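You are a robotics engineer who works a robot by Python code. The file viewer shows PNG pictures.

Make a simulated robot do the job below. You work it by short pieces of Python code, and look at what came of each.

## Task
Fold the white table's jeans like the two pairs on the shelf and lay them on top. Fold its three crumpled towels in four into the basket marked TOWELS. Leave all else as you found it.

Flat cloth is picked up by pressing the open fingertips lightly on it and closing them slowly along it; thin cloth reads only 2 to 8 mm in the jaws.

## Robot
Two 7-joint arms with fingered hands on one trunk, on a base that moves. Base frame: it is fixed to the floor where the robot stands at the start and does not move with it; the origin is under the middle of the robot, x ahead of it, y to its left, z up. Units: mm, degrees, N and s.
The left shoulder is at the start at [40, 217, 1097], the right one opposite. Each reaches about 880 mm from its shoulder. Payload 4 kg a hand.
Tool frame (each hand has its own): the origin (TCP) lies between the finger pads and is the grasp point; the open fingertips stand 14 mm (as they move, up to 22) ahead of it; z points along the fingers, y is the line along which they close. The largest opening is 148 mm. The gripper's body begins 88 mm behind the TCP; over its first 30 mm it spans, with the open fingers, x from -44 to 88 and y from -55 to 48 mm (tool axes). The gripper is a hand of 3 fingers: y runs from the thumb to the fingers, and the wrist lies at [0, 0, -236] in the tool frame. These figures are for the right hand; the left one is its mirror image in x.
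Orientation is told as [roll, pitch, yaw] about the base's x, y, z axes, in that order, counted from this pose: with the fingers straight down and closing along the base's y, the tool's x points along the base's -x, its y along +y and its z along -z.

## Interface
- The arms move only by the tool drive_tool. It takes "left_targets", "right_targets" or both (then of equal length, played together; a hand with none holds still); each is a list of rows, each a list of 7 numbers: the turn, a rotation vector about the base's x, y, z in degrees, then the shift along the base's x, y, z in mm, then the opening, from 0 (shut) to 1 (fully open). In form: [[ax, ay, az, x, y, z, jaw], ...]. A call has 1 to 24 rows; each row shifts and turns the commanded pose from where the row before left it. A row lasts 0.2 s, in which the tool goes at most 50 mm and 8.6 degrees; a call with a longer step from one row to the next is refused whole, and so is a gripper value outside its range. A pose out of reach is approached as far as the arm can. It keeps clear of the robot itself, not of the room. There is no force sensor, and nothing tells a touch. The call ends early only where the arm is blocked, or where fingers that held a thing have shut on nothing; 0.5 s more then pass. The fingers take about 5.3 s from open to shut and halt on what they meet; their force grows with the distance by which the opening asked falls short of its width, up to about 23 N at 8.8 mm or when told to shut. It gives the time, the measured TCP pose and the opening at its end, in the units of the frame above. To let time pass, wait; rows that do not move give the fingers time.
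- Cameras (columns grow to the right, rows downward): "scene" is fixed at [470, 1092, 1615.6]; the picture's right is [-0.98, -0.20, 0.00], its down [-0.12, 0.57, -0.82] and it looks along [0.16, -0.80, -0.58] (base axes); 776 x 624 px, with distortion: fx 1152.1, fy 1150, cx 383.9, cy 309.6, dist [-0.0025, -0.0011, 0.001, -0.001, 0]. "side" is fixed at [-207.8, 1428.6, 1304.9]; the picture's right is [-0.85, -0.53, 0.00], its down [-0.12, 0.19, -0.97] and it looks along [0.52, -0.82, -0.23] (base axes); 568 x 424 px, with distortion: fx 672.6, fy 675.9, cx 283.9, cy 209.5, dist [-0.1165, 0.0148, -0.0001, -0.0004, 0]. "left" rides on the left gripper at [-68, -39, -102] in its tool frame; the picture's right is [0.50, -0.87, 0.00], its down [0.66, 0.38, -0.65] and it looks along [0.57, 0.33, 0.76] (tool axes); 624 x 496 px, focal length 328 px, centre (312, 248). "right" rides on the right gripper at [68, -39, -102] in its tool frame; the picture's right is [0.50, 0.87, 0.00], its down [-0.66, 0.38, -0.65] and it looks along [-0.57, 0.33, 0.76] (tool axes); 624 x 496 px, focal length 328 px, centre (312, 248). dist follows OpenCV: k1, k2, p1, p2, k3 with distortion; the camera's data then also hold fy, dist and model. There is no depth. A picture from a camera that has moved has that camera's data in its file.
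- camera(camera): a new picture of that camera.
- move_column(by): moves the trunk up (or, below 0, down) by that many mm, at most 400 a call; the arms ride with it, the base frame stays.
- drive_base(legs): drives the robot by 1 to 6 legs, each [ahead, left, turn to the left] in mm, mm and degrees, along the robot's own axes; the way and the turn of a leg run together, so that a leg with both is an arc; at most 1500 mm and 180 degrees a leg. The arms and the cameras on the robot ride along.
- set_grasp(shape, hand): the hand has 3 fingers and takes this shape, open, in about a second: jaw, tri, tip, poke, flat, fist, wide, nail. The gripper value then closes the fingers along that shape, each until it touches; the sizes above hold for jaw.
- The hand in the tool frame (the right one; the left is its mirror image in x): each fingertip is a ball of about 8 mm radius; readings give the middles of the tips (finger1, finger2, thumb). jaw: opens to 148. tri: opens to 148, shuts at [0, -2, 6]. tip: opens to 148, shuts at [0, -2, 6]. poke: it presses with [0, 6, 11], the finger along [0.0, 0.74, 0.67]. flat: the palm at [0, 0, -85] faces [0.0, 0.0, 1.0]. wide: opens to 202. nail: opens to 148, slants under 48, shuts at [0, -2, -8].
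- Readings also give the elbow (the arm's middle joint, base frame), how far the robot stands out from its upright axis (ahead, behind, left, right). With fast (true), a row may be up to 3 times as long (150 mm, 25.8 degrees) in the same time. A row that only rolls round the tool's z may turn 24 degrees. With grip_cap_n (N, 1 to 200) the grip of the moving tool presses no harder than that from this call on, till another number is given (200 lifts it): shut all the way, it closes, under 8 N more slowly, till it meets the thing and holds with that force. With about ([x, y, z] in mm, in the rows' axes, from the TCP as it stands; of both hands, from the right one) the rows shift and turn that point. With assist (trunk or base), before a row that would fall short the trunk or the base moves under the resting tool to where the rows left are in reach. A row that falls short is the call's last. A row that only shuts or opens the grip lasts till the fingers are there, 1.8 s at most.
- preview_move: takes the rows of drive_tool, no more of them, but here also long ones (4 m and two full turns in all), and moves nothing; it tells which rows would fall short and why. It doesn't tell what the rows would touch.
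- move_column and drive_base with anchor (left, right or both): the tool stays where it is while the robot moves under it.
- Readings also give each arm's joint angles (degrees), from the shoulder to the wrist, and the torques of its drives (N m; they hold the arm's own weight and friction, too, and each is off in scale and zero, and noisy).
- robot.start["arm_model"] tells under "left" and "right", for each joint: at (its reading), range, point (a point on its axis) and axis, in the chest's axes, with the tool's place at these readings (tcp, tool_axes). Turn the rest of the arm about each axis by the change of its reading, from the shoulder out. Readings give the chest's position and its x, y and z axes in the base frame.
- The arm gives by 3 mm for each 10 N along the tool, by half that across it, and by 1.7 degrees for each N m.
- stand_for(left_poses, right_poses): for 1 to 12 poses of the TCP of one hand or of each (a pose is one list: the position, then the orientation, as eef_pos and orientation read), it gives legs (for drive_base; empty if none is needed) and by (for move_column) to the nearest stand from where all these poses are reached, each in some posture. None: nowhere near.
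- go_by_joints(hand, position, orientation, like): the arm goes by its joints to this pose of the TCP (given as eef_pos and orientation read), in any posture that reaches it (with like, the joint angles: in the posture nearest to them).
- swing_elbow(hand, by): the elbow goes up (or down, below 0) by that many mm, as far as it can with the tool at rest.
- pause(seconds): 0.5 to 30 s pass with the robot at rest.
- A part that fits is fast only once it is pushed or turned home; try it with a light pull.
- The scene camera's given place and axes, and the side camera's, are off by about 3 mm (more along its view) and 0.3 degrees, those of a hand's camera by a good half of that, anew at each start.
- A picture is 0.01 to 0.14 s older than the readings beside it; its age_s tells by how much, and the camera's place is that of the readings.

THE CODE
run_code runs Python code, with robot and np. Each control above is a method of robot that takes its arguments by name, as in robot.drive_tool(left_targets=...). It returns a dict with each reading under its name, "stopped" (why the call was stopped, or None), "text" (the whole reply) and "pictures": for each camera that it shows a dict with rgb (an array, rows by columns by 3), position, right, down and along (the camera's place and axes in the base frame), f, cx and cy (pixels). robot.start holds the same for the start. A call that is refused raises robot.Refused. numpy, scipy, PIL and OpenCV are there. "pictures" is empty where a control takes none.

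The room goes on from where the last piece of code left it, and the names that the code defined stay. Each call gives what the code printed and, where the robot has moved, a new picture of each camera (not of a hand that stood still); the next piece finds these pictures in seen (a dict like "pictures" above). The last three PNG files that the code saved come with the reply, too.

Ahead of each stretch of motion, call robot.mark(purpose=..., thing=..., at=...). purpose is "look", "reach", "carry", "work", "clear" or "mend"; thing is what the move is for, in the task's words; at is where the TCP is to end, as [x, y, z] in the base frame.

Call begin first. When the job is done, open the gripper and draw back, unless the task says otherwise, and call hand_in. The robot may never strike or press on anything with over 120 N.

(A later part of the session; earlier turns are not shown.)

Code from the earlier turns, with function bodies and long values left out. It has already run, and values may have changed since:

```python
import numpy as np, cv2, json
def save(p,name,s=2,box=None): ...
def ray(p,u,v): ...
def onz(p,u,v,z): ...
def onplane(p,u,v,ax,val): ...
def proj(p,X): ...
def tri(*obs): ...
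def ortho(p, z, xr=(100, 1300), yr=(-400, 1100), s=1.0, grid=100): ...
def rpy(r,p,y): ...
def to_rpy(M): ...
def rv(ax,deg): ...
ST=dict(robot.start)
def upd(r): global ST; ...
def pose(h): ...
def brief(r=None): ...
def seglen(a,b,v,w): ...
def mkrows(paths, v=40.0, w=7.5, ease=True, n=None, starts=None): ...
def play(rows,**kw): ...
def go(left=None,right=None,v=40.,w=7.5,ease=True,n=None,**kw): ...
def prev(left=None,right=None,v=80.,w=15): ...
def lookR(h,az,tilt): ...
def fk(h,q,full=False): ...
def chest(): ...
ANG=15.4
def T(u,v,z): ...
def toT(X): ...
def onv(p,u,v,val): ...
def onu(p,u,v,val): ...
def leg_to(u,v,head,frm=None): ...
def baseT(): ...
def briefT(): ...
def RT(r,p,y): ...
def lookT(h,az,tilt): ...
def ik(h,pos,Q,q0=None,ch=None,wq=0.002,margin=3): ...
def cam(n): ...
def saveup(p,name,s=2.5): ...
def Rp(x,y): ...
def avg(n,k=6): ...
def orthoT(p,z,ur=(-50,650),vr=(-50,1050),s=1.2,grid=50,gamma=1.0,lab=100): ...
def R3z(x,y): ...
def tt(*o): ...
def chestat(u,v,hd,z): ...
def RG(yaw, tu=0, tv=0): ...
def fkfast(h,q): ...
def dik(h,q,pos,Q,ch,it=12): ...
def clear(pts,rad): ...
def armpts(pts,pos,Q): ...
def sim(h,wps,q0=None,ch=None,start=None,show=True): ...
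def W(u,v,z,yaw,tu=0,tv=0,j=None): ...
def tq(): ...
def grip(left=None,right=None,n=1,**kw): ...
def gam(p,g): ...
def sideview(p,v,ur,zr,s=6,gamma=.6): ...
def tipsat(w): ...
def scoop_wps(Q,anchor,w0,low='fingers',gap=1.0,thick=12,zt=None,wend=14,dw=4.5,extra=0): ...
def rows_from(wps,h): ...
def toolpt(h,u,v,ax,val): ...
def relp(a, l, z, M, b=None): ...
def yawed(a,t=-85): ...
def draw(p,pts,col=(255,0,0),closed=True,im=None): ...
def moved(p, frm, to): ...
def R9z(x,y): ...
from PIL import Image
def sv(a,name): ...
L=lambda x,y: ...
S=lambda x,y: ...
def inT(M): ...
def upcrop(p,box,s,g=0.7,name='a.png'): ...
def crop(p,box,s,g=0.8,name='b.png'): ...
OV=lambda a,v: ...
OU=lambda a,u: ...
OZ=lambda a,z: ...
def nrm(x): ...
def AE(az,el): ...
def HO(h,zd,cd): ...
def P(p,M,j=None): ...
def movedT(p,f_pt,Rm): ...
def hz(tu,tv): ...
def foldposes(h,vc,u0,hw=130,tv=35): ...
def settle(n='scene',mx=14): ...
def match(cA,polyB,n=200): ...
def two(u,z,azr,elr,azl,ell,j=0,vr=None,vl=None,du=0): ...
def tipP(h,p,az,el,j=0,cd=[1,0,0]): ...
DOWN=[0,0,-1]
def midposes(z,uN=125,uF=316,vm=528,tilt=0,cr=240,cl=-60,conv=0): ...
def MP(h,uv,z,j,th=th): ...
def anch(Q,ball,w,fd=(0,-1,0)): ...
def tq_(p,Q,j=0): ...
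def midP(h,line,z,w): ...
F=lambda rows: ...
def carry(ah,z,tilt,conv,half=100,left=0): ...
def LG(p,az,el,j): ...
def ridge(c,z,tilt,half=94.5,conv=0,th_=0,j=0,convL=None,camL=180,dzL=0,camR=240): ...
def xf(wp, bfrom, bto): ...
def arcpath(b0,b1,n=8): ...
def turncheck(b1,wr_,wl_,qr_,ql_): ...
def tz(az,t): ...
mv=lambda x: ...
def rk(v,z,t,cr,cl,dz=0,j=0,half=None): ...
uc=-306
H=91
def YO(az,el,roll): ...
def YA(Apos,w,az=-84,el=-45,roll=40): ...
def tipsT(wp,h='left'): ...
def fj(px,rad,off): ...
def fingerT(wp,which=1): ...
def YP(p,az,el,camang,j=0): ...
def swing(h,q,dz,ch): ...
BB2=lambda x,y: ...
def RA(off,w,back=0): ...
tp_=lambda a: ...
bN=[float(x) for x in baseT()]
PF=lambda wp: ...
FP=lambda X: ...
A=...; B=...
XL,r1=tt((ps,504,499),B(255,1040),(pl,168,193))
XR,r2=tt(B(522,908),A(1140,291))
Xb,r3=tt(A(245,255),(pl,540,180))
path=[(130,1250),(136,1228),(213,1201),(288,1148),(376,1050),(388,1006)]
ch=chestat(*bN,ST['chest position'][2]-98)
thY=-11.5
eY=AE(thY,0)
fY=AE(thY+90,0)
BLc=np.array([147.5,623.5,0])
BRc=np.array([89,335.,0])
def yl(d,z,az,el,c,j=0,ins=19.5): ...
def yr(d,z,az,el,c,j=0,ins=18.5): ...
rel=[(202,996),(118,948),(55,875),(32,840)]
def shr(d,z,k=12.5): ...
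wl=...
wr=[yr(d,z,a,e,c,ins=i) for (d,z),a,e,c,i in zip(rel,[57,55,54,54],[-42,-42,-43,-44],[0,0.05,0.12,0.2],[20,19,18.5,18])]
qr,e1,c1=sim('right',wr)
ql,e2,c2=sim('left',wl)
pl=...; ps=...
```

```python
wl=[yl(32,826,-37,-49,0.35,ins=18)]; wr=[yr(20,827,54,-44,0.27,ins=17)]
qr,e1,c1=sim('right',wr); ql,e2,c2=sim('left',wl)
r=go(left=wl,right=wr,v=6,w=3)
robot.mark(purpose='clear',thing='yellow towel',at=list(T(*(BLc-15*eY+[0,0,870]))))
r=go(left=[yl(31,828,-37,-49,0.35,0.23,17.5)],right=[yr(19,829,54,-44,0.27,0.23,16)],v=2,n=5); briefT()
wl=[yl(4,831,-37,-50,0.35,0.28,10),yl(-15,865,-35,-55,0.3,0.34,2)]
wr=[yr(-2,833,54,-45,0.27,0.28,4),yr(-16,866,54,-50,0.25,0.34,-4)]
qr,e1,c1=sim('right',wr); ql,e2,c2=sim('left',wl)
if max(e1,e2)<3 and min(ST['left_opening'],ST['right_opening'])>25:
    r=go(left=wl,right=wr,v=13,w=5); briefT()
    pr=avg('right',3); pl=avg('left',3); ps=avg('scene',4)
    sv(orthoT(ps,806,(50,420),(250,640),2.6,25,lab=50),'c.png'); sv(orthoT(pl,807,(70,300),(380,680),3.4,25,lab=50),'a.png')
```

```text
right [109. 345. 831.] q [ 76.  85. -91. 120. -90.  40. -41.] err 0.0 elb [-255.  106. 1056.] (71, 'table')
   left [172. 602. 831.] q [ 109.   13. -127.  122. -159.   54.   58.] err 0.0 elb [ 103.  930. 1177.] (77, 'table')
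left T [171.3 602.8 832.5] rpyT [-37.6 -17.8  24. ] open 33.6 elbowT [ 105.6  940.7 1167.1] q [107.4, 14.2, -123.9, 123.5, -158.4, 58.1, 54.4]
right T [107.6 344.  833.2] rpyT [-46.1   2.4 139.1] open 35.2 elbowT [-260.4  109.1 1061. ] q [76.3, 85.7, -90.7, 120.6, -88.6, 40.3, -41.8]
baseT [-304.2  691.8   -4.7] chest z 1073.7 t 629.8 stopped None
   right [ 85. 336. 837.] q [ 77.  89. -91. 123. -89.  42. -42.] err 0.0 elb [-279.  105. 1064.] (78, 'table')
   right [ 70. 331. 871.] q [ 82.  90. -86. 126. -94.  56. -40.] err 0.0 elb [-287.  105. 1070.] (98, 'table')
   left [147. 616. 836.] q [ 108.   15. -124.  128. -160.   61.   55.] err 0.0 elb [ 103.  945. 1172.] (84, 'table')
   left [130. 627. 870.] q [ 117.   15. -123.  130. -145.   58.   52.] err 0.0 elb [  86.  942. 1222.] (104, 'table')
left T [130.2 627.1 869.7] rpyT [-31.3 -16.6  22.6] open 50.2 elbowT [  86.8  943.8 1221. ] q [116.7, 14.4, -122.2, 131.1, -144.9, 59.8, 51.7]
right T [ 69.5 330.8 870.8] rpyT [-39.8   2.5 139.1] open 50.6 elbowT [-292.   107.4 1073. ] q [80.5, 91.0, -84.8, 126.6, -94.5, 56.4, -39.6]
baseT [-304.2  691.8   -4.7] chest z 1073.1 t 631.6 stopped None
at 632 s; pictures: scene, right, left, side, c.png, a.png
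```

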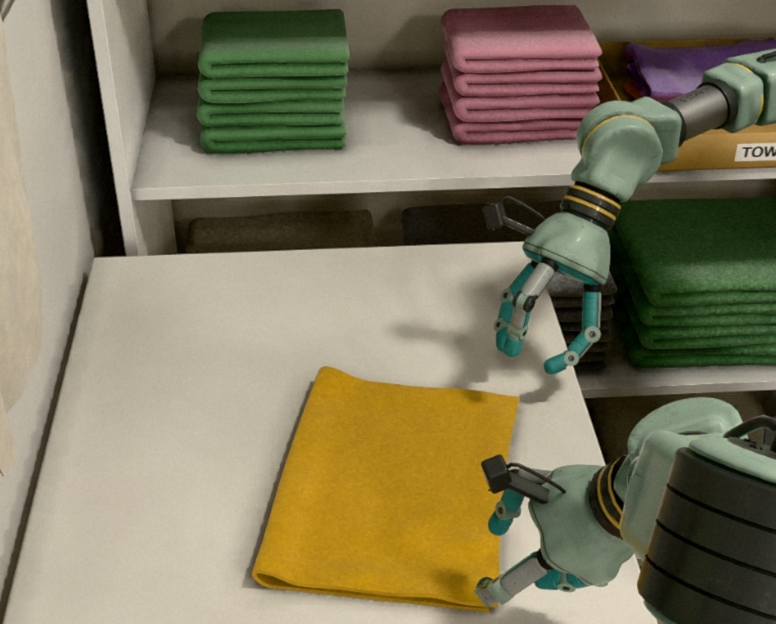

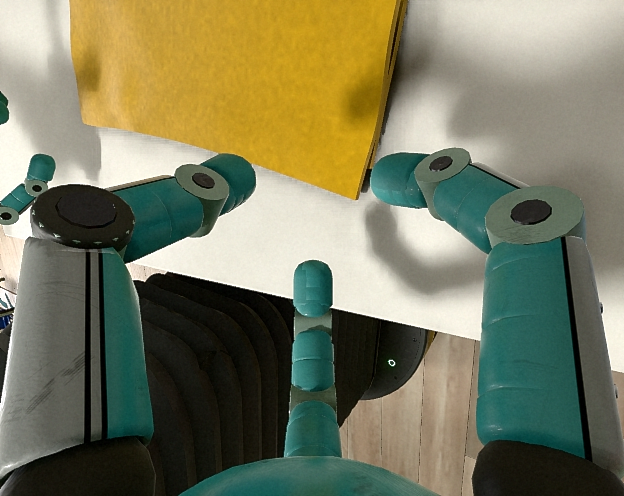

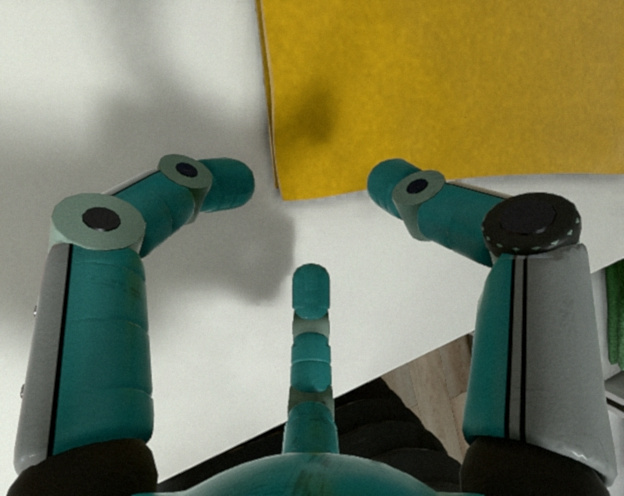

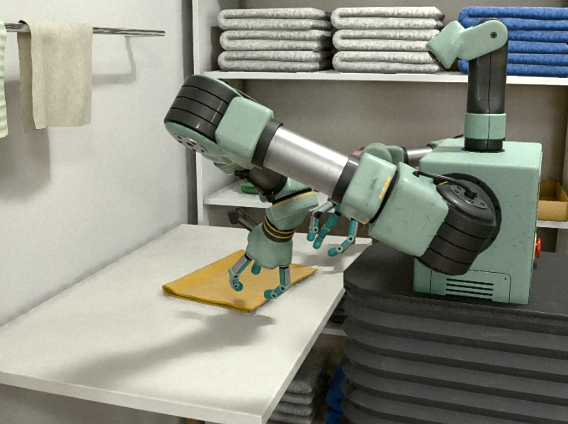

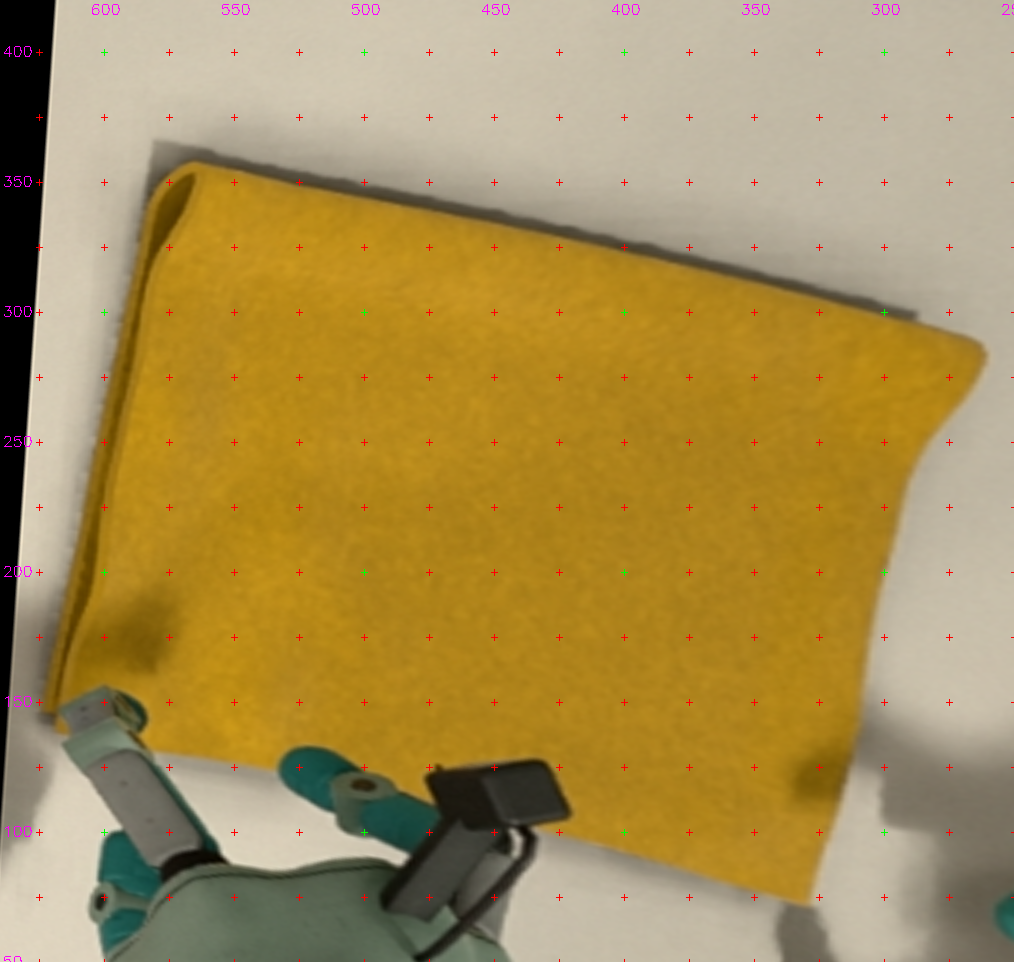

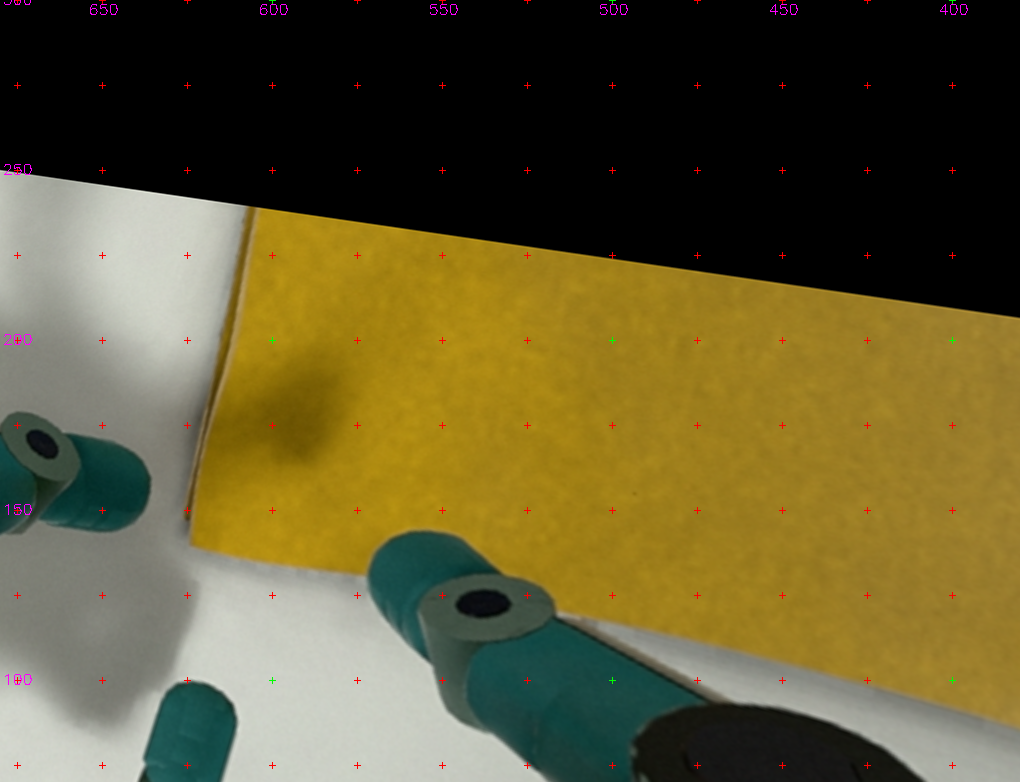

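```python
th=-11.7; eu=AE(th,0); j0=66/148; CAML=-60
def midP(h,line,z,w):
    r_=8+w/2; s=-1 if h=='right' else 1
    p=np.array([line[0],line[1],z])+s*eu*r_/2
    return P(p,HO(h,DOWN,AE((240 if h=='right' else CAML)+th,0)),w/148)
NL=(134,475.4); FL=(300.7,440.7); cmid=(np.array(NL)+np.array(FL))/2; hf=np.linalg.norm(np.array(FL)-np.array(NL))/2+8; print(cmid,hf)
b0=[float(x) for x in baseT()]; b1=(-296,640,-36); pR=pose('right'); pL=pose('left')
qr=np.array(ST['right_joint angles']); ql=np.array(ST['left_joint angles'])
lg=turncheck(b1,(pR[0],pR[1],0),(pL[0],pL[1],0),qr,ql)
sR=xf((pR[0],pR[1],0),b0,b1); sL=xf((pL[0],pL[1],0),b0,b1); print(toT(sR[0]),toT(sL[0]))
ch=chestat(*b1,1072); b=list(b1); hd=b1[2]
wl=[P((215,415,895),HO('left',hz(12,-8),AE(-55,0)),j0),midP('left',FL,852,66),midP('left',FL,817.5,66)]
wr=[P((5,345,900),HO('right',hz(15,15),AE(272,0)),j0),P((92,462,875),HO('right',hz(3,3),AE(240,0)),j0),midP('right',NL,848,66),midP('right',NL,817.5,66)]
RD=lambda c,z,t,**k: ridge(c,z,t,camL=CAML,**k)
def carry(ah,z,tilt,conv,half=100,left=0):
    c=np.array(b[:2],float)+ah*AE(hd,0)[:2]+left*AE(hd+90,0)[:2]
    return ridge(c,z,tilt,half=half,conv=conv,th_=hd+90,camL=CAML)
pts=[RD(cmid,850,0,half=hf,th_=th),RD(cmid+[-6,0],930,3,half=hf-1.5,th_=th,conv=3),RD(cmid+[-20,0],1000,10,half=hf-2.5,th_=th,conv=6),RD((150,410),1050,25,half=hf-2.5,conv=9,th_=22),carry(480,1100,42,11,half=hf-2.5)]
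qr,e1,c1=sim('right',wr+[p[0] for p in pts],q0=qr,ch=ch,start=sR[:2]); ql,e2,c2=sim('left',wl+[p[1] for p in pts],q0=ql,ch=ch,start=sL[:2])
def rk(v,z,t,cr,cl,dz=0,j=0,half=None): return ridge((uc,v),z,t,half=half or H,conv=cr,convL=cl,camL=CAML,dzL=dz,j=j)
H=hf-2.5; uc=-302; ch=chestat(-313,555,-91,1072)
tp=[rk(75,1100,42,11,11),rk(-70,1110,60,8,7),rk(-160,1100,72,5,4),rk(-300,1072,78,3,3),rk(-310,1050,75,3,3),rk(-280,1036,72,3,3),rk(-240,1003,66,3,3),rk(-208,970,61,3,3),rk(-186,945,58,3,3)]
sim('right',[p[0] for p in tp],q0=qr,ch=ch); sim('left',[p[1] for p in tp],q0=ql,ch=ch)
```

```text
[217.3 458. ] 93.13662549103059
[-304.  692.   -5.] [(119, 'table'), (124, 'table')]
[-302.  686.   -9.] [(119, 'table'), (124, 'table')]
[-300.  679.  -13.] [(123, 'table'), (124, 'table')]
[-298.  673.  -16.] [(119, 'panel'), (124, 'table')]
[-297.  666.  -20.] [(96, 'panel'), (124, 'table')]
[-296.  660.  -24.] [(82, 'panel'), (124, 'table')]
[-295.  653.  -28.] [(79, 'panel'), (124, 'table')]
[-295.  647.  -32.] [(87, 'panel'), (124, 'table')]
[-296.  640.  -36.] [(99, 'panel'), (124, 'table')]
[-164.2  137.4  870.8] [ 41.6 359.1 869.7]
   right [  5. 345. 900.] q [  90.   37.  -81.  121. -114.   93.   46.] err 0.1 elb [-260.  102. 1078.] (65, 'panel')
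   right [ 92. 462. 875.] q [  93.    4.  -87.   97. -121.  107.   83.] err 0.0 elb [ -96.  233. 1095.] (149, 'up1')
   right [114. 480. 848.] q [  91.   -3.  -90.   87. -124.  110.   91.] err 0.0 elb [ -72.  271. 1083.] (124, 'table')
   right [114. 480. 818.] q [  88.   -3.  -92.   87. -126.  107.   92.] err 0.0 elb [ -72.  271. 1061.] (94, 'table')
   right [126. 477. 850.] q [  92.   -4.  -90.   84. -123.  109.   88.] err 0.0 elb [ -69.  277. 1085.] (110, 'table')
   right [122. 477. 930.] q [ 101.   -5.  -88.   85. -121.  115.   87.] err 0.0 elb [ -74.  283. 1147.] (153, 'table')
   right [ 109.  476. 1000.] q [ 112.   -7.  -88.   85. -119.  122.   84.] err 0.0 elb [ -85.  307. 1212.] (229, 'table')
   right [  66.  376. 1050.] q [ 122.   11.  -91.  108. -121.  114.   57.] err 0.0 elb [-170.  228. 1266.] (203, 'up1')
   right [  39.  285. 1100.] q [ 123.   37.  -89.  124. -126.   95.   28.] err 0.0 elb [-300.  134. 1245.] (109, 'up1')
   left [215. 415. 895.] q [ 126.   17. -138.  100.  -86.   57.  -29.] err 0.2 elb [ 152.  687. 1267.] (132, 'table')
   left [321. 437. 852.] q [ 110.   17. -137.   62.  -73.   79.  -90.] err 0.0 elb [ 186.  664. 1178.] (128, 'table')
   left [321. 437. 818.] q [ 107.   17. -137.   62.  -74.   76.  -88.] err 0.0 elb [ 190.  661. 1157.] (94, 'table')
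   left [309. 439. 850.] q [ 111.   18. -137.   67.  -74.   77.  -86.] err 0.0 elb [ 186.  670. 1184.] (110, 'table')
   left [301. 439. 930.] q [ 118.   19. -135.   64.  -70.   88.  -95.] err 0.0 elb [ 176.  685. 1221.] (153, 'table')
   left [ 286.  440. 1000.] q [ 123.   22. -132.   63.  -67.   94. -100.] err 0.0 elb [ 170.  711. 1249.] (222, 'wall')
   left [ 234.  444. 1050.] q [ 138.   35. -131.   95.  -64.   63.  -41.] err 0.0 elb [ 153.  815. 1291.] (233, 'wall')
   left [ 146.  431. 1100.] q [ 163.   19. -143.  125.  -91.   34.   48.] err 0.0 elb [  19.  804. 1403.] (243, 'table')
   right [-393.   75. 1100.] q [ 123.   34.  -89.  123. -126.   95.   29.] err 0.0 elb [-715.  259. 1249.] (158, 'up1')
   right [-393.  -70. 1110.] q [ 116.   29.  -96.  108. -149.   83.   29.] err 0.0 elb [-689.  225. 1216.] (53, 'up1')
   right [-393. -160. 1100.] q [ 112.   23. -105.   94. -163.   71.   40.] err 0.1 elb [-655.  201. 1196.] (38, 'up1')
   right [-393. -300. 1072.] q [ 100.    8. -105.   51. -160.   43.   39.] err 0.2 elb [-560.  163. 1130.] (31, 'panel')
   right [-393. -310. 1050.] q [  98.    5. -105.   44. -152.   39.   34.] err 0.1 elb [-543.  160. 1119.] (31, 'panel')
   right [-393. -280. 1036.] q [ 100.   10. -107.   57. -156.   48.   37.] err 0.1 elb [-575.  164. 1131.] (31, 'panel')
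   right [-393. -240. 1003.] q [ 102.   14. -109.   70. -155.   55.   38.] err 0.0 elb [-601.  170. 1139.] (38, 'panel')
   right [-393. -208.  970.] q [ 102.   17. -110.   78. -154.   60.   39.] err 0.0 elb [-615.  173. 1139.] (48, 'panel')
   right [-393. -186.  945.] q [ 102.   18. -111.   83. -154.   63.   41.] err 0.0 elb [-624.  174. 1136.] (48, 'trayF')
   left [-211.   75. 1100.] q [ 164.   21. -145.  126.  -92.   35.   47.] err 0.0 elb [  16.  398. 1401.] (158, 'up1')
   left [-211.  -70. 1110.] q [ 148.   17. -146.  111. -133.   40.   72.] err 0.1 elb [ -13.  308. 1363.] (53, 'up1')
   left [-211. -160. 1100.] q [ 135.   14. -144.   98. -156.   48.   80.] err 0.0 elb [ -31.  244. 1310.] (38, 'up1')
   left [-211. -300. 1072.] q [ 114.    6. -143.   57. -153.   31.   77.] err 0.2 elb [ -85.  173. 1201.] (32, 'up1')
   left [-211. -310. 1050.] q [ 111.    4. -146.   51. -143.   26.   72.] err 0.0 elb [ -98.  167. 1185.] (44, 'up1')
   left [-211. -280. 1036.] q [ 115.    6. -145.   63. -147.   31.   75.] err 0.1 elb [ -80.  176. 1209.] (44, 'up1')
   left [-211. -240. 1003.] q [ 119.    8. -146.   75. -147.   35.   76.] err 0.0 elb [ -67.  185. 1228.] (53, 'up1')
   left [-211. -208.  970.] q [ 120.   10. -146.   82. -146.   38.   76.] err 0.0 elb [ -58.  188. 1233.] (58, 'pink')
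   left [-211. -186.  945.] q [ 120.   11. -146.   87. -147.   40.   77.] err 0.0 elb [ -53.  189. 1232.] (48, 'trayF')
at 632 s; pictures: none, as the robot has not moved
```

```python
robot.mark(purpose='reach',thing='middle of the yellow towel',at=list(T(321,437,817.5)))
upd(robot.drive_base(legs=[leg_to(b1[0],b1[1],ANG+b1[2])])); briefT()
qr,e1,c1=sim('right',wr,show=False); ql,e2,c2=sim('left',wl,show=False); print(e1,e2,c1,c2)
if max(e1,e2)<3 and min(c1[0],c2[0])>25:
    r=go(left=wl[:2],right=wr[:3],v=35,w=7.5); briefT()
    pr=avg('right',3); pl=avg('left',3); ps=avg('scene',3)
    sv(orthoT(pr,807,(40,280),(330,650),3,25,lab=50),'b.png'); sv(orthoT(pl,812,(180,400),(270,620),3,25,lab=50),'a.png')
```

```text
left T [ 38.6 357.2 870.2] rpyT [-31.4 -16.6  -9.3] open 50.2 elbowT [ 168.3  648.6 1222. ] q [116.7, 14.5, -122.1, 131.2, -144.9, 59.8, 51.7]
right T [-169.2  138.1  871.5] rpyT [-39.8   2.6 107.3] open 50.6 elbowT [-594.5  138.9 1073. ] q [80.5, 90.9, -84.8, 126.7, -94.5, 56.3, -39.5]
baseT [-296.8  643.4  -37. ] chest z 1073.1 t 633.7 stopped None
0.06648487661894653 0.16463390502263647 (67, 'panel') (94, 'table')
Traceback (most recent call last):
  File "code240", line 5, in <module>
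    r=go(left=wl[:2],right=wr[:3],v=35,w=7.5); briefT()
  File "code5", line 55, in go
    return play(mkrows(paths,v,w,ease,n),**kw)
                ~~~~~~^^^^^^^^^^^^^^^^^^
  File "code5", line 39, in mkrows
    Ps=np.stack([np.interp(ts,T,[q[0][k] for q in f]) for k in range(3)],1)
                 ~~~~~~~~~^^^^^^^^^^^^^^^^^^^^^^^^^^^
ValueError: fp and xp are not of the same length.
at 634 s; pictures: scene, right, left, side
```

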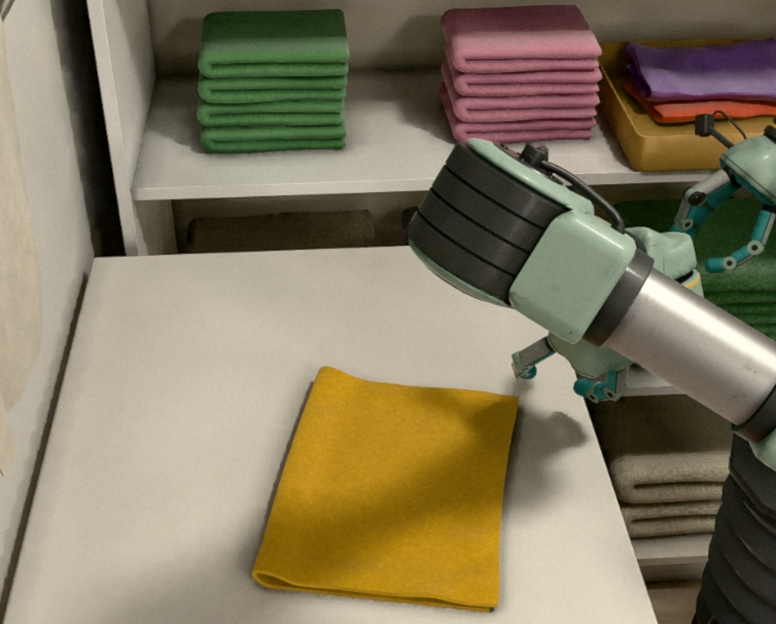

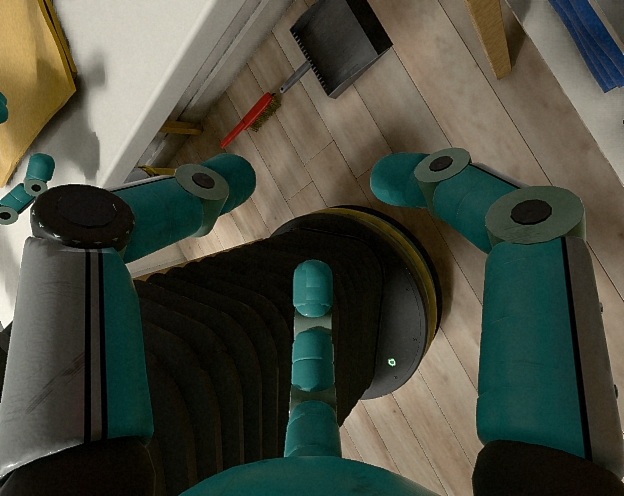

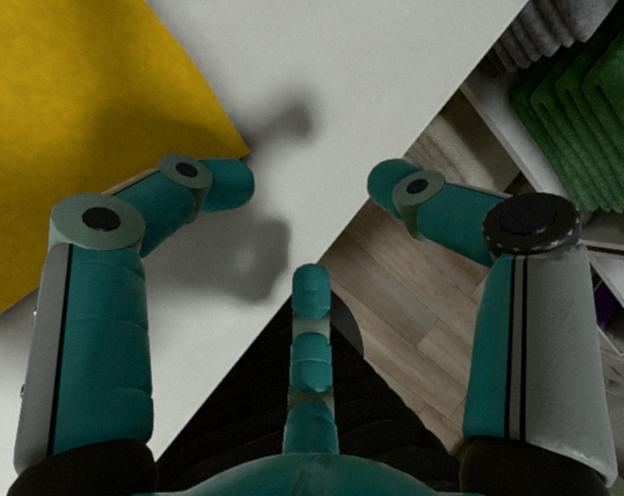

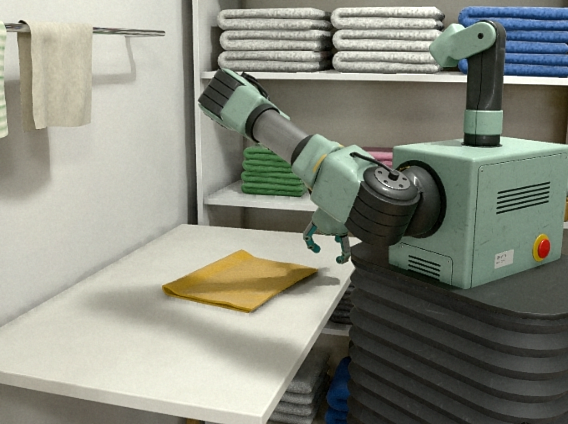

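```python
wl=[P((205,410,895),HO('left',hz(13,-9),AE(-52,0)),j0),P((297,432,875),HO('left',hz(3,-2),AE(-67,0)),j0),midP('left',FL,850,66),midP('left',FL,817.5,66)]
qr,e1,c1=sim('right',wr,show=False); ql,e2,c2=sim('left',wl,show=False); print(e1,e2,c1,c2)
if max(e1,e2)<3 and min(c1[0],c2[0])>25:
    r=go(left=wl[:3],right=wr[:3],v=35,w=7.5); briefT()
    pr=avg('right',3); pl=avg('left',3); ps=avg('scene',3)
    sv(orthoT(pr,807,(40,280),(330,650),3,25,lab=50),'b.png'); sv(orthoT(pl,812,(180,400),(270,620),3,25,lab=50),'a.png')
```

```text
0.06648487661894653 0.17802876408576113 (67, 'panel') (94, 'table')
left T [320.4 435.9 849.8] rpyT [ -0.   -0.2 -41.8] open 65.6 elbowT [ 202.6  682.7 1167. ] q [108.5, 22.0, -127.5, 66.7, -85.2, 83.6, -84.9]
right T [113.5 479.1 846.8] rpyT [-0.1  0.  18.2] open 66.2 elbowT [ -74.2  269.4 1085. ] q [91.8, -3.5, -90.1, 89.1, -123.9, 109.3, 92.2]
baseT [-296.8  643.3  -37. ] chest z 1073.6 t 638.3 stopped None
at 638 s; pictures: scene, right, left, side, b.png, a.png
```

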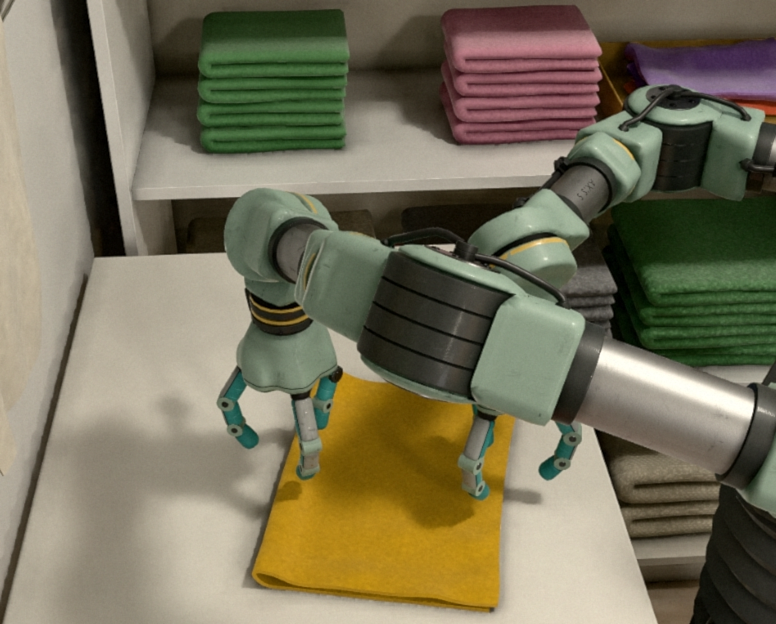

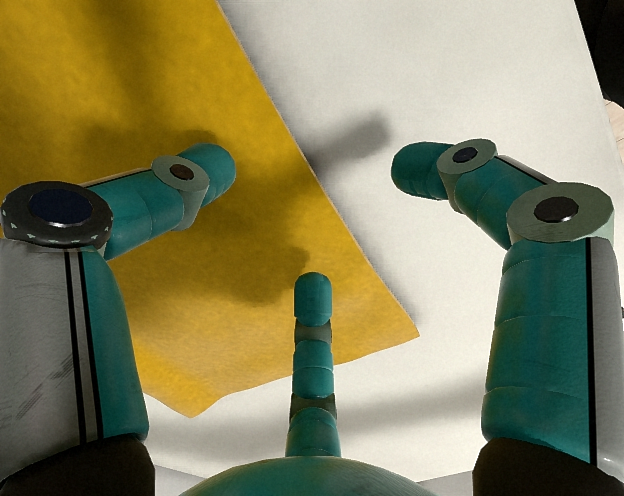

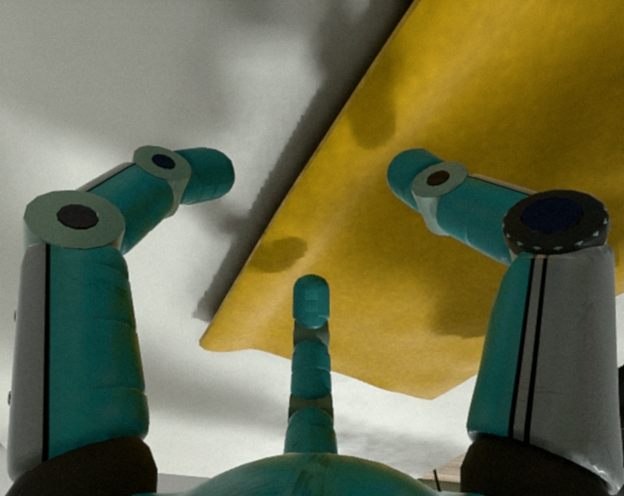

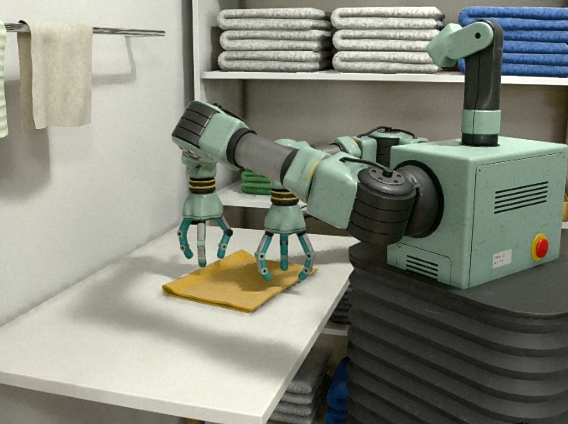

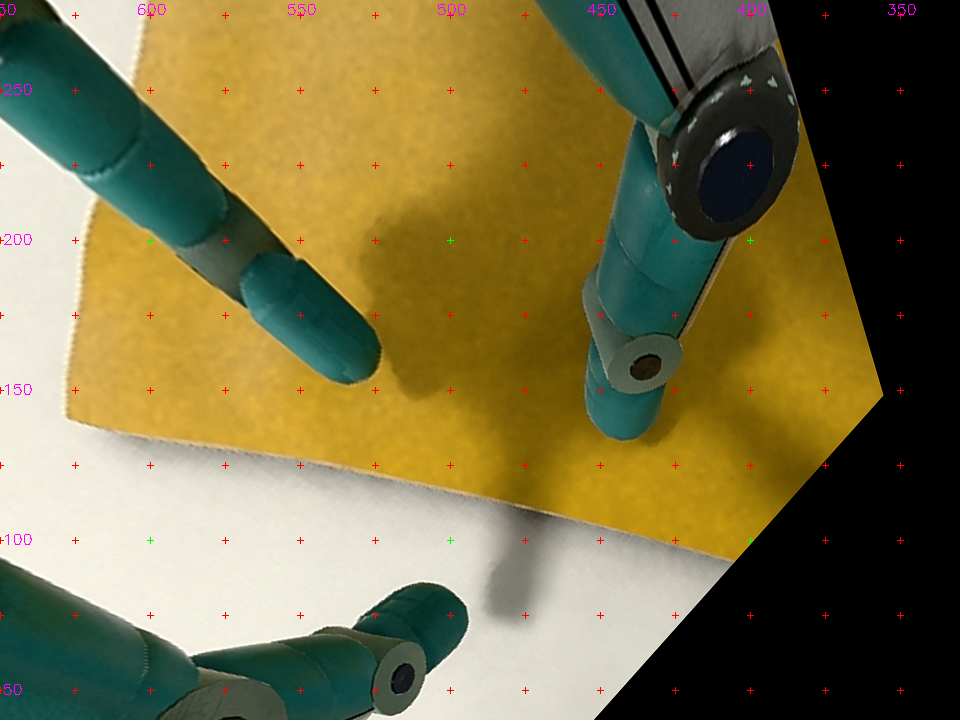

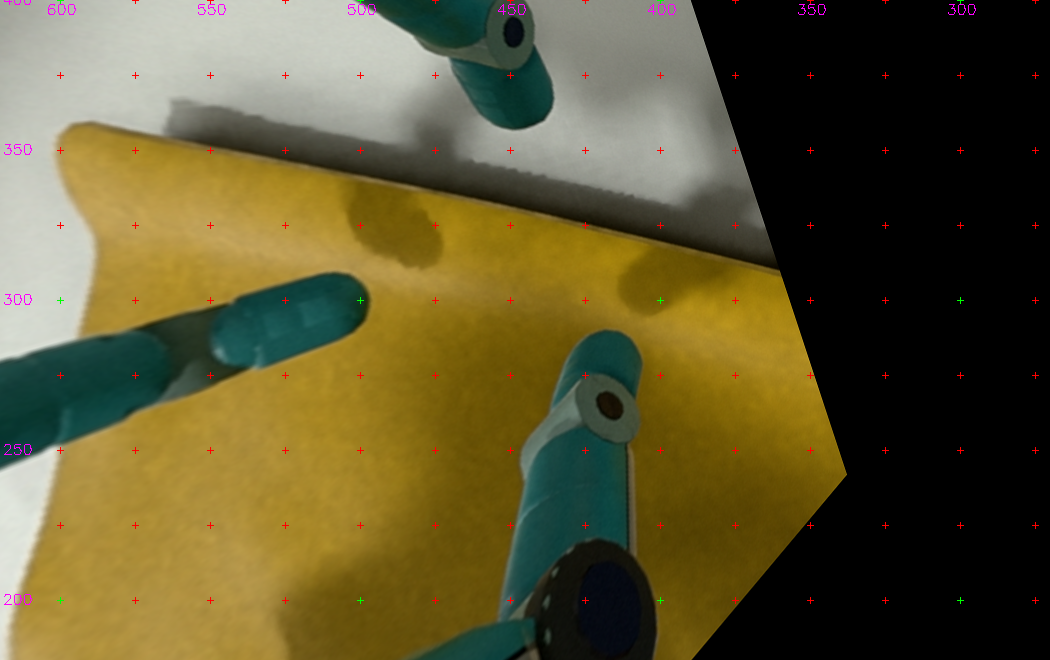

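```python
import linecache
print(briefT())
print(th, eu, CAML, NL, FL)
```

```text
left T [320.4 435.9 849.8] rpyT [ -0.   -0.2 -41.8] open 65.6 elbowT [ 202.6  682.7 1167. ] q [108.5, 22.0, -127.5, 66.7, -85.2, 83.6, -84.9]
right T [113.5 479.1 846.8] rpyT [-0.1  0.  18.2] open 66.2 elbowT [ -74.2  269.4 1085. ] q [91.8, -3.5, -90.1, 89.1, -123.9, 109.3, 92.2]
baseT [-296.8  643.3  -37. ] chest z 1073.6 t 638.3 stopped None
None
-11.7 [ 1.  -0.2  0. ] -60 (134, 475.4) (300.7, 440.7)
at 638 s; pictures: none, as the robot has not moved
```

```python
ps=avg('scene',4)
Image.fromarray(ps['rgb']).save('a.png')
im=orthoT(ps,805,ur=(20,450),vr=(250,700),s=2,gamma=0.8)
for p in (NL,FL):
    cv2.circle(im,(int((700-p[1])*2),int((450-p[0])*2)),6,(0,0,255),2)
Image.fromarray(im).save('b.png')
pl=cam('left'); pr=cam('right')
Image.fromarray(np.hstack([pl['rgb'],pr['rgb']])).save('c.png')
```

```text
at 638 s; pictures: a.png, b.png, c.png
```

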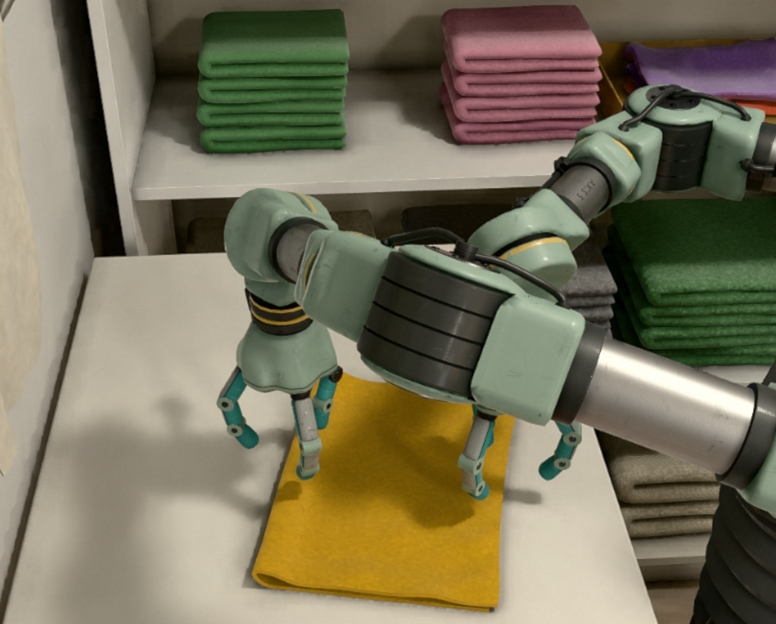

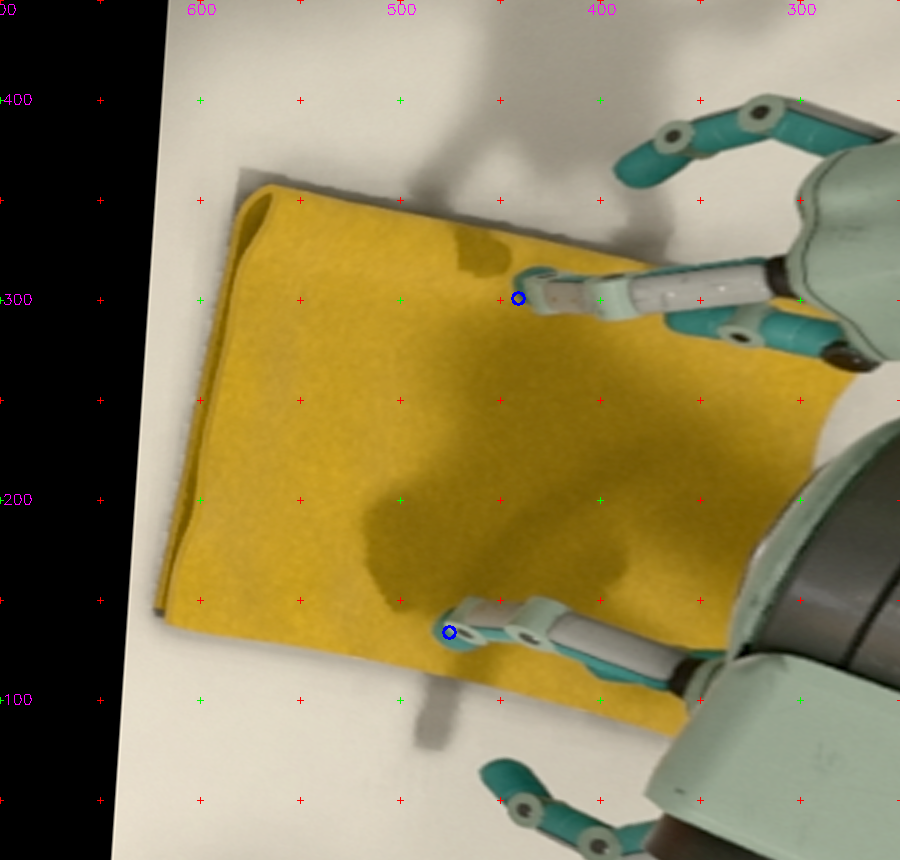

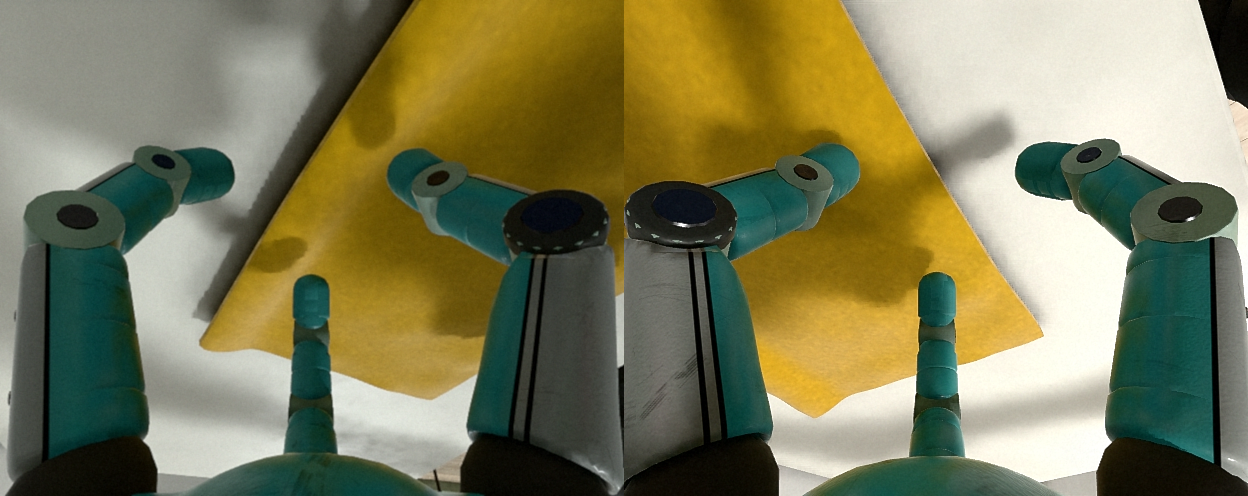

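```python
FL=(299.2,441.0)
robot.mark(purpose='reach',thing='middle of the yellow towel',at=list(T(NL[0],NL[1],817.5)))
go(left=[midP('left',FL,817.5,66)],right=[midP('right',NL,817.5,66)],v=10,w=5)
print(briefT())
robot.mark(purpose='work',thing='pinch the middle of the yellow towel',at=list(T(NL[0],NL[1],817.5)))
ws=np.linspace(61,16,10)
upd(robot.drive_tool(left_targets=F(rows_from([midP('left',FL,817.5,w) for w in ws],'left')),right_targets=F(rows_from([midP('right',NL,817.5,w) for w in ws],'right'))))
grip(left=0.0,right=0.0,n=1)
print(briefT())
```

```text
left T [319.1 436.7 820.7] rpyT [  0.   -0.3 -41.7] open 65.6 elbowT [ 206.2  680.7 1150. ] q [105.5, 22.2, -127.3, 67.1, -86.1, 80.4, -82.8]
right T [113.8 479.3 820.9] rpyT [-0.2 -0.2 18.2] open 66.6 elbowT [ -72.9  270.1 1067. ] q [89.0, -3.5, -91.6, 88.9, -125.7, 107.2, 93.2]
baseT [-296.7  643.3  -37. ] chest z 1073.7 t 639.7 stopped None
None
left T [307.1 438.9 817.6] rpyT [  0.    0.4 -41.7] open 21.8 elbowT [ 207.   683.6 1151. ] q [105.7, 22.5, -127.3, 69.8, -86.5, 80.0, -80.4]
right T [126.  478.5 819.1] rpyT [ 0.3 -0.2 18.2] open 17.6 elbowT [ -70.1  276.5 1066. ] q [88.9, -4.6, -91.8, 84.9, -124.8, 106.5, 90.6]
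baseT [-296.7  643.3  -37. ] chest z 1073.6 t 643.0 stopped None
None
at 643 s; pictures: scene, right, left, side
```

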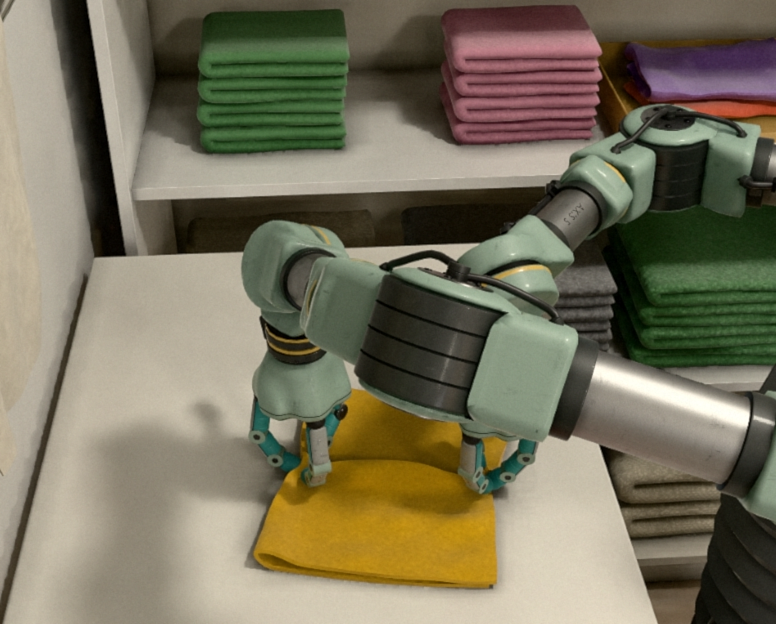

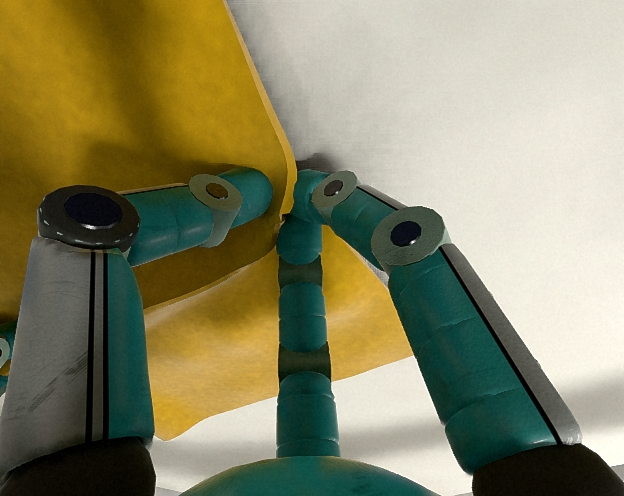

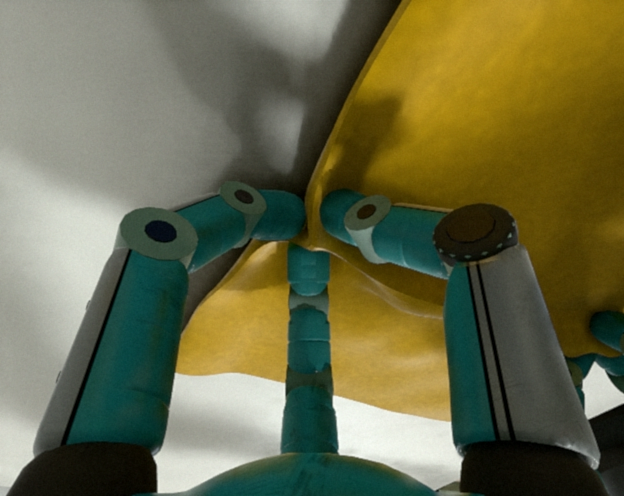

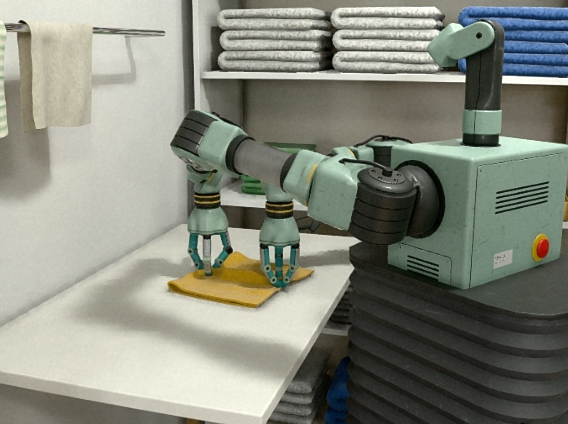

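```python
tl=toT(pose('left')[0]); tr=toT(pose('right')[0]); print(tl,tr)
cmid=((tl+tr)/2)[:2]; hf=float(np.linalg.norm((tl-tr)[:2])/2); print(cmid,hf, np.degrees(np.arctan2((tl-tr)[1],(tl-tr)[0])))
W=[RD(cmid,850,0,half=hf,th_=th), RD(cmid+[-6,0],930,3,half=hf-1.5,th_=th,conv=3), RD(cmid+[-20,0],1000,10,half=hf-2.5,th_=th,conv=6)]
qr,er,cr=sim('right',[w[0] for w in W]); ql,el,cl=sim('left',[w[1] for w in W])
print(er,cr,el,cl)
if max(er,el)<3 and min(cr[0],cl[0])>15:
    robot.mark(purpose='work',thing='lift the yellow towel by its middle, folding it in four',at=list(W[-1][0][0]))
    go(left=[w[1] for w in W],right=[w[0] for w in W],v=16,w=4)
    print(briefT())
```

```text
[307.1 438.9 817.6] [126.  478.5 819.1]
[216.5 458.7] 92.68227985974451 -12.33847502925158
   right [126. 478. 850.] q [  92.   -5.  -91.   84. -123.  109.   88.] err 0.0 elb [ -70.  278. 1087.] (126, 'table')
   right [121. 477. 930.] q [ 102.   -5.  -88.   85. -120.  114.   88.] err 0.0 elb [ -75.  285. 1149.] (153, 'table')
   right [ 108.  477. 1000.] q [ 113.   -7.  -88.   85. -118.  121.   85.] err 0.0 elb [ -86.  308. 1214.] (229, 'table')
   left [307. 440. 850.] q [ 108.   22. -127.   69.  -86.   83.  -83.] err 0.0 elb [ 203.  686. 1167.] (126, 'table')
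   left [300. 440. 930.] q [ 115.   23. -126.   66.  -82.   92.  -91.] err 0.0 elb [ 193.  698. 1206.] (153, 'table')
   left [ 285.  440. 1000.] q [ 120.   26. -123.   66.  -77.   98.  -96.] err 0.0 elb [ 188.  723. 1233.] (223, 'wall')
0.0076791596846111 (126, 'table') 0.012396068001929196 (126, 'table')
left T [285.3 441.6 996.8] rpyT [-11.7   0.4 -42.2] open 19.8 elbowT [ 189.4  728.9 1233. ] q [120.7, 27.2, -121.4, 68.0, -78.4, 97.9, -94.0]
right T [108.5 475.6 995.8] rpyT [-11.8   0.5  18.8] open 58.9 elbowT [ -87.5  307.3 1217. ] q [113.3, -6.9, -88.6, 86.2, -117.4, 120.6, 85.8]
baseT [-296.8  643.3  -37. ] chest z 1073.5 t 646.5 stopped None
None
at 647 s; pictures: scene, right, left, side
```

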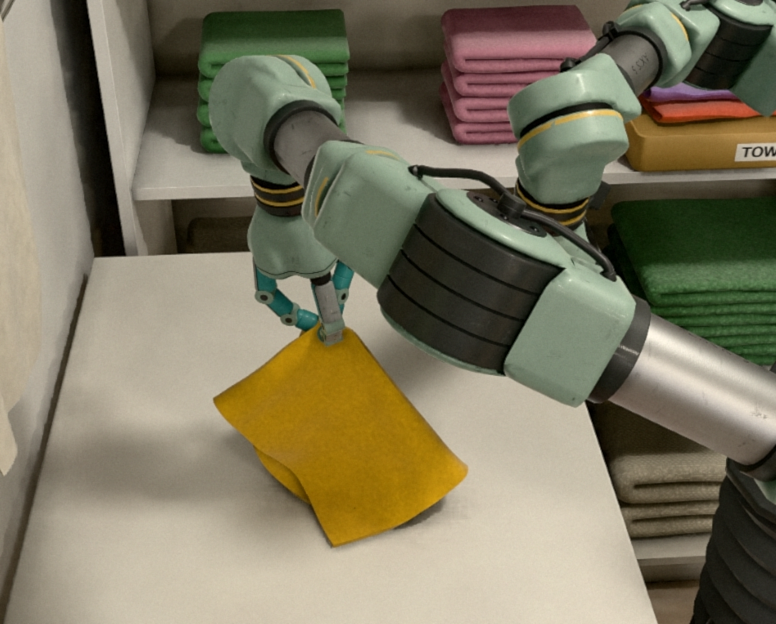

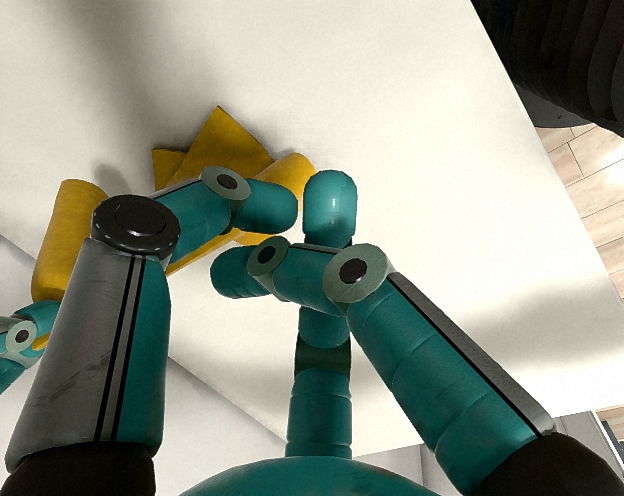

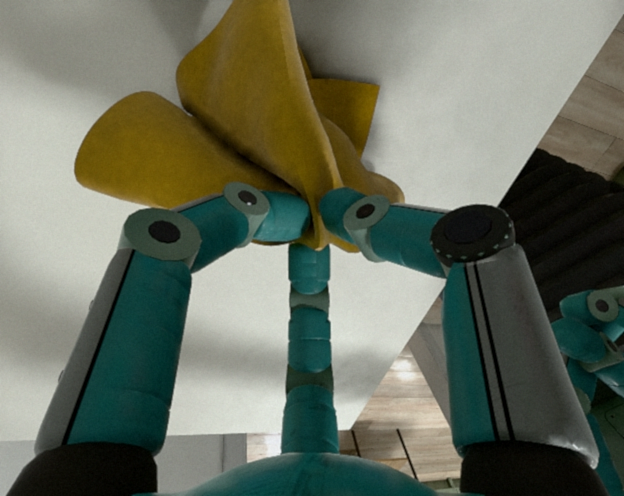

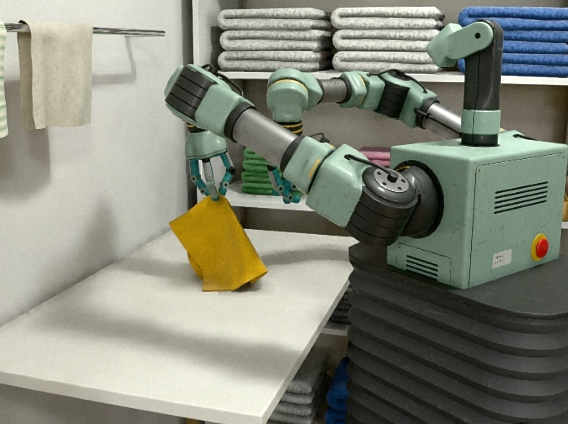

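```python
ps=avg('scene',5); pd=avg('side',8); pl=avg('left',3); pr=avg('right',3)
Af=crop(ps,(190,290,490,570),3.2,name='a.png')
Bf=crop(pd,(150,170,310,310),6,name='b.png')
Image.fromarray(np.hstack([gam(pl,0.7)['rgb'],gam(pr,0.7)['rgb']])).save('c.png')
for k in ST:
    if 'tip' in k or 'finger' in k: print(k,ST[k])
```

```text
left_fingertips [[-8.2, 4.5, 2.4], [10.3, 6.9, 2.5], [-0.6, -11.2, 3.5]]
right_fingertips [[-24.1, -20.4, -17.5], [19.1, -4.6, -8.0], [-0.3, -14.1, -2.2]]
at 656 s; pictures: a.png, b.png, c.png
```

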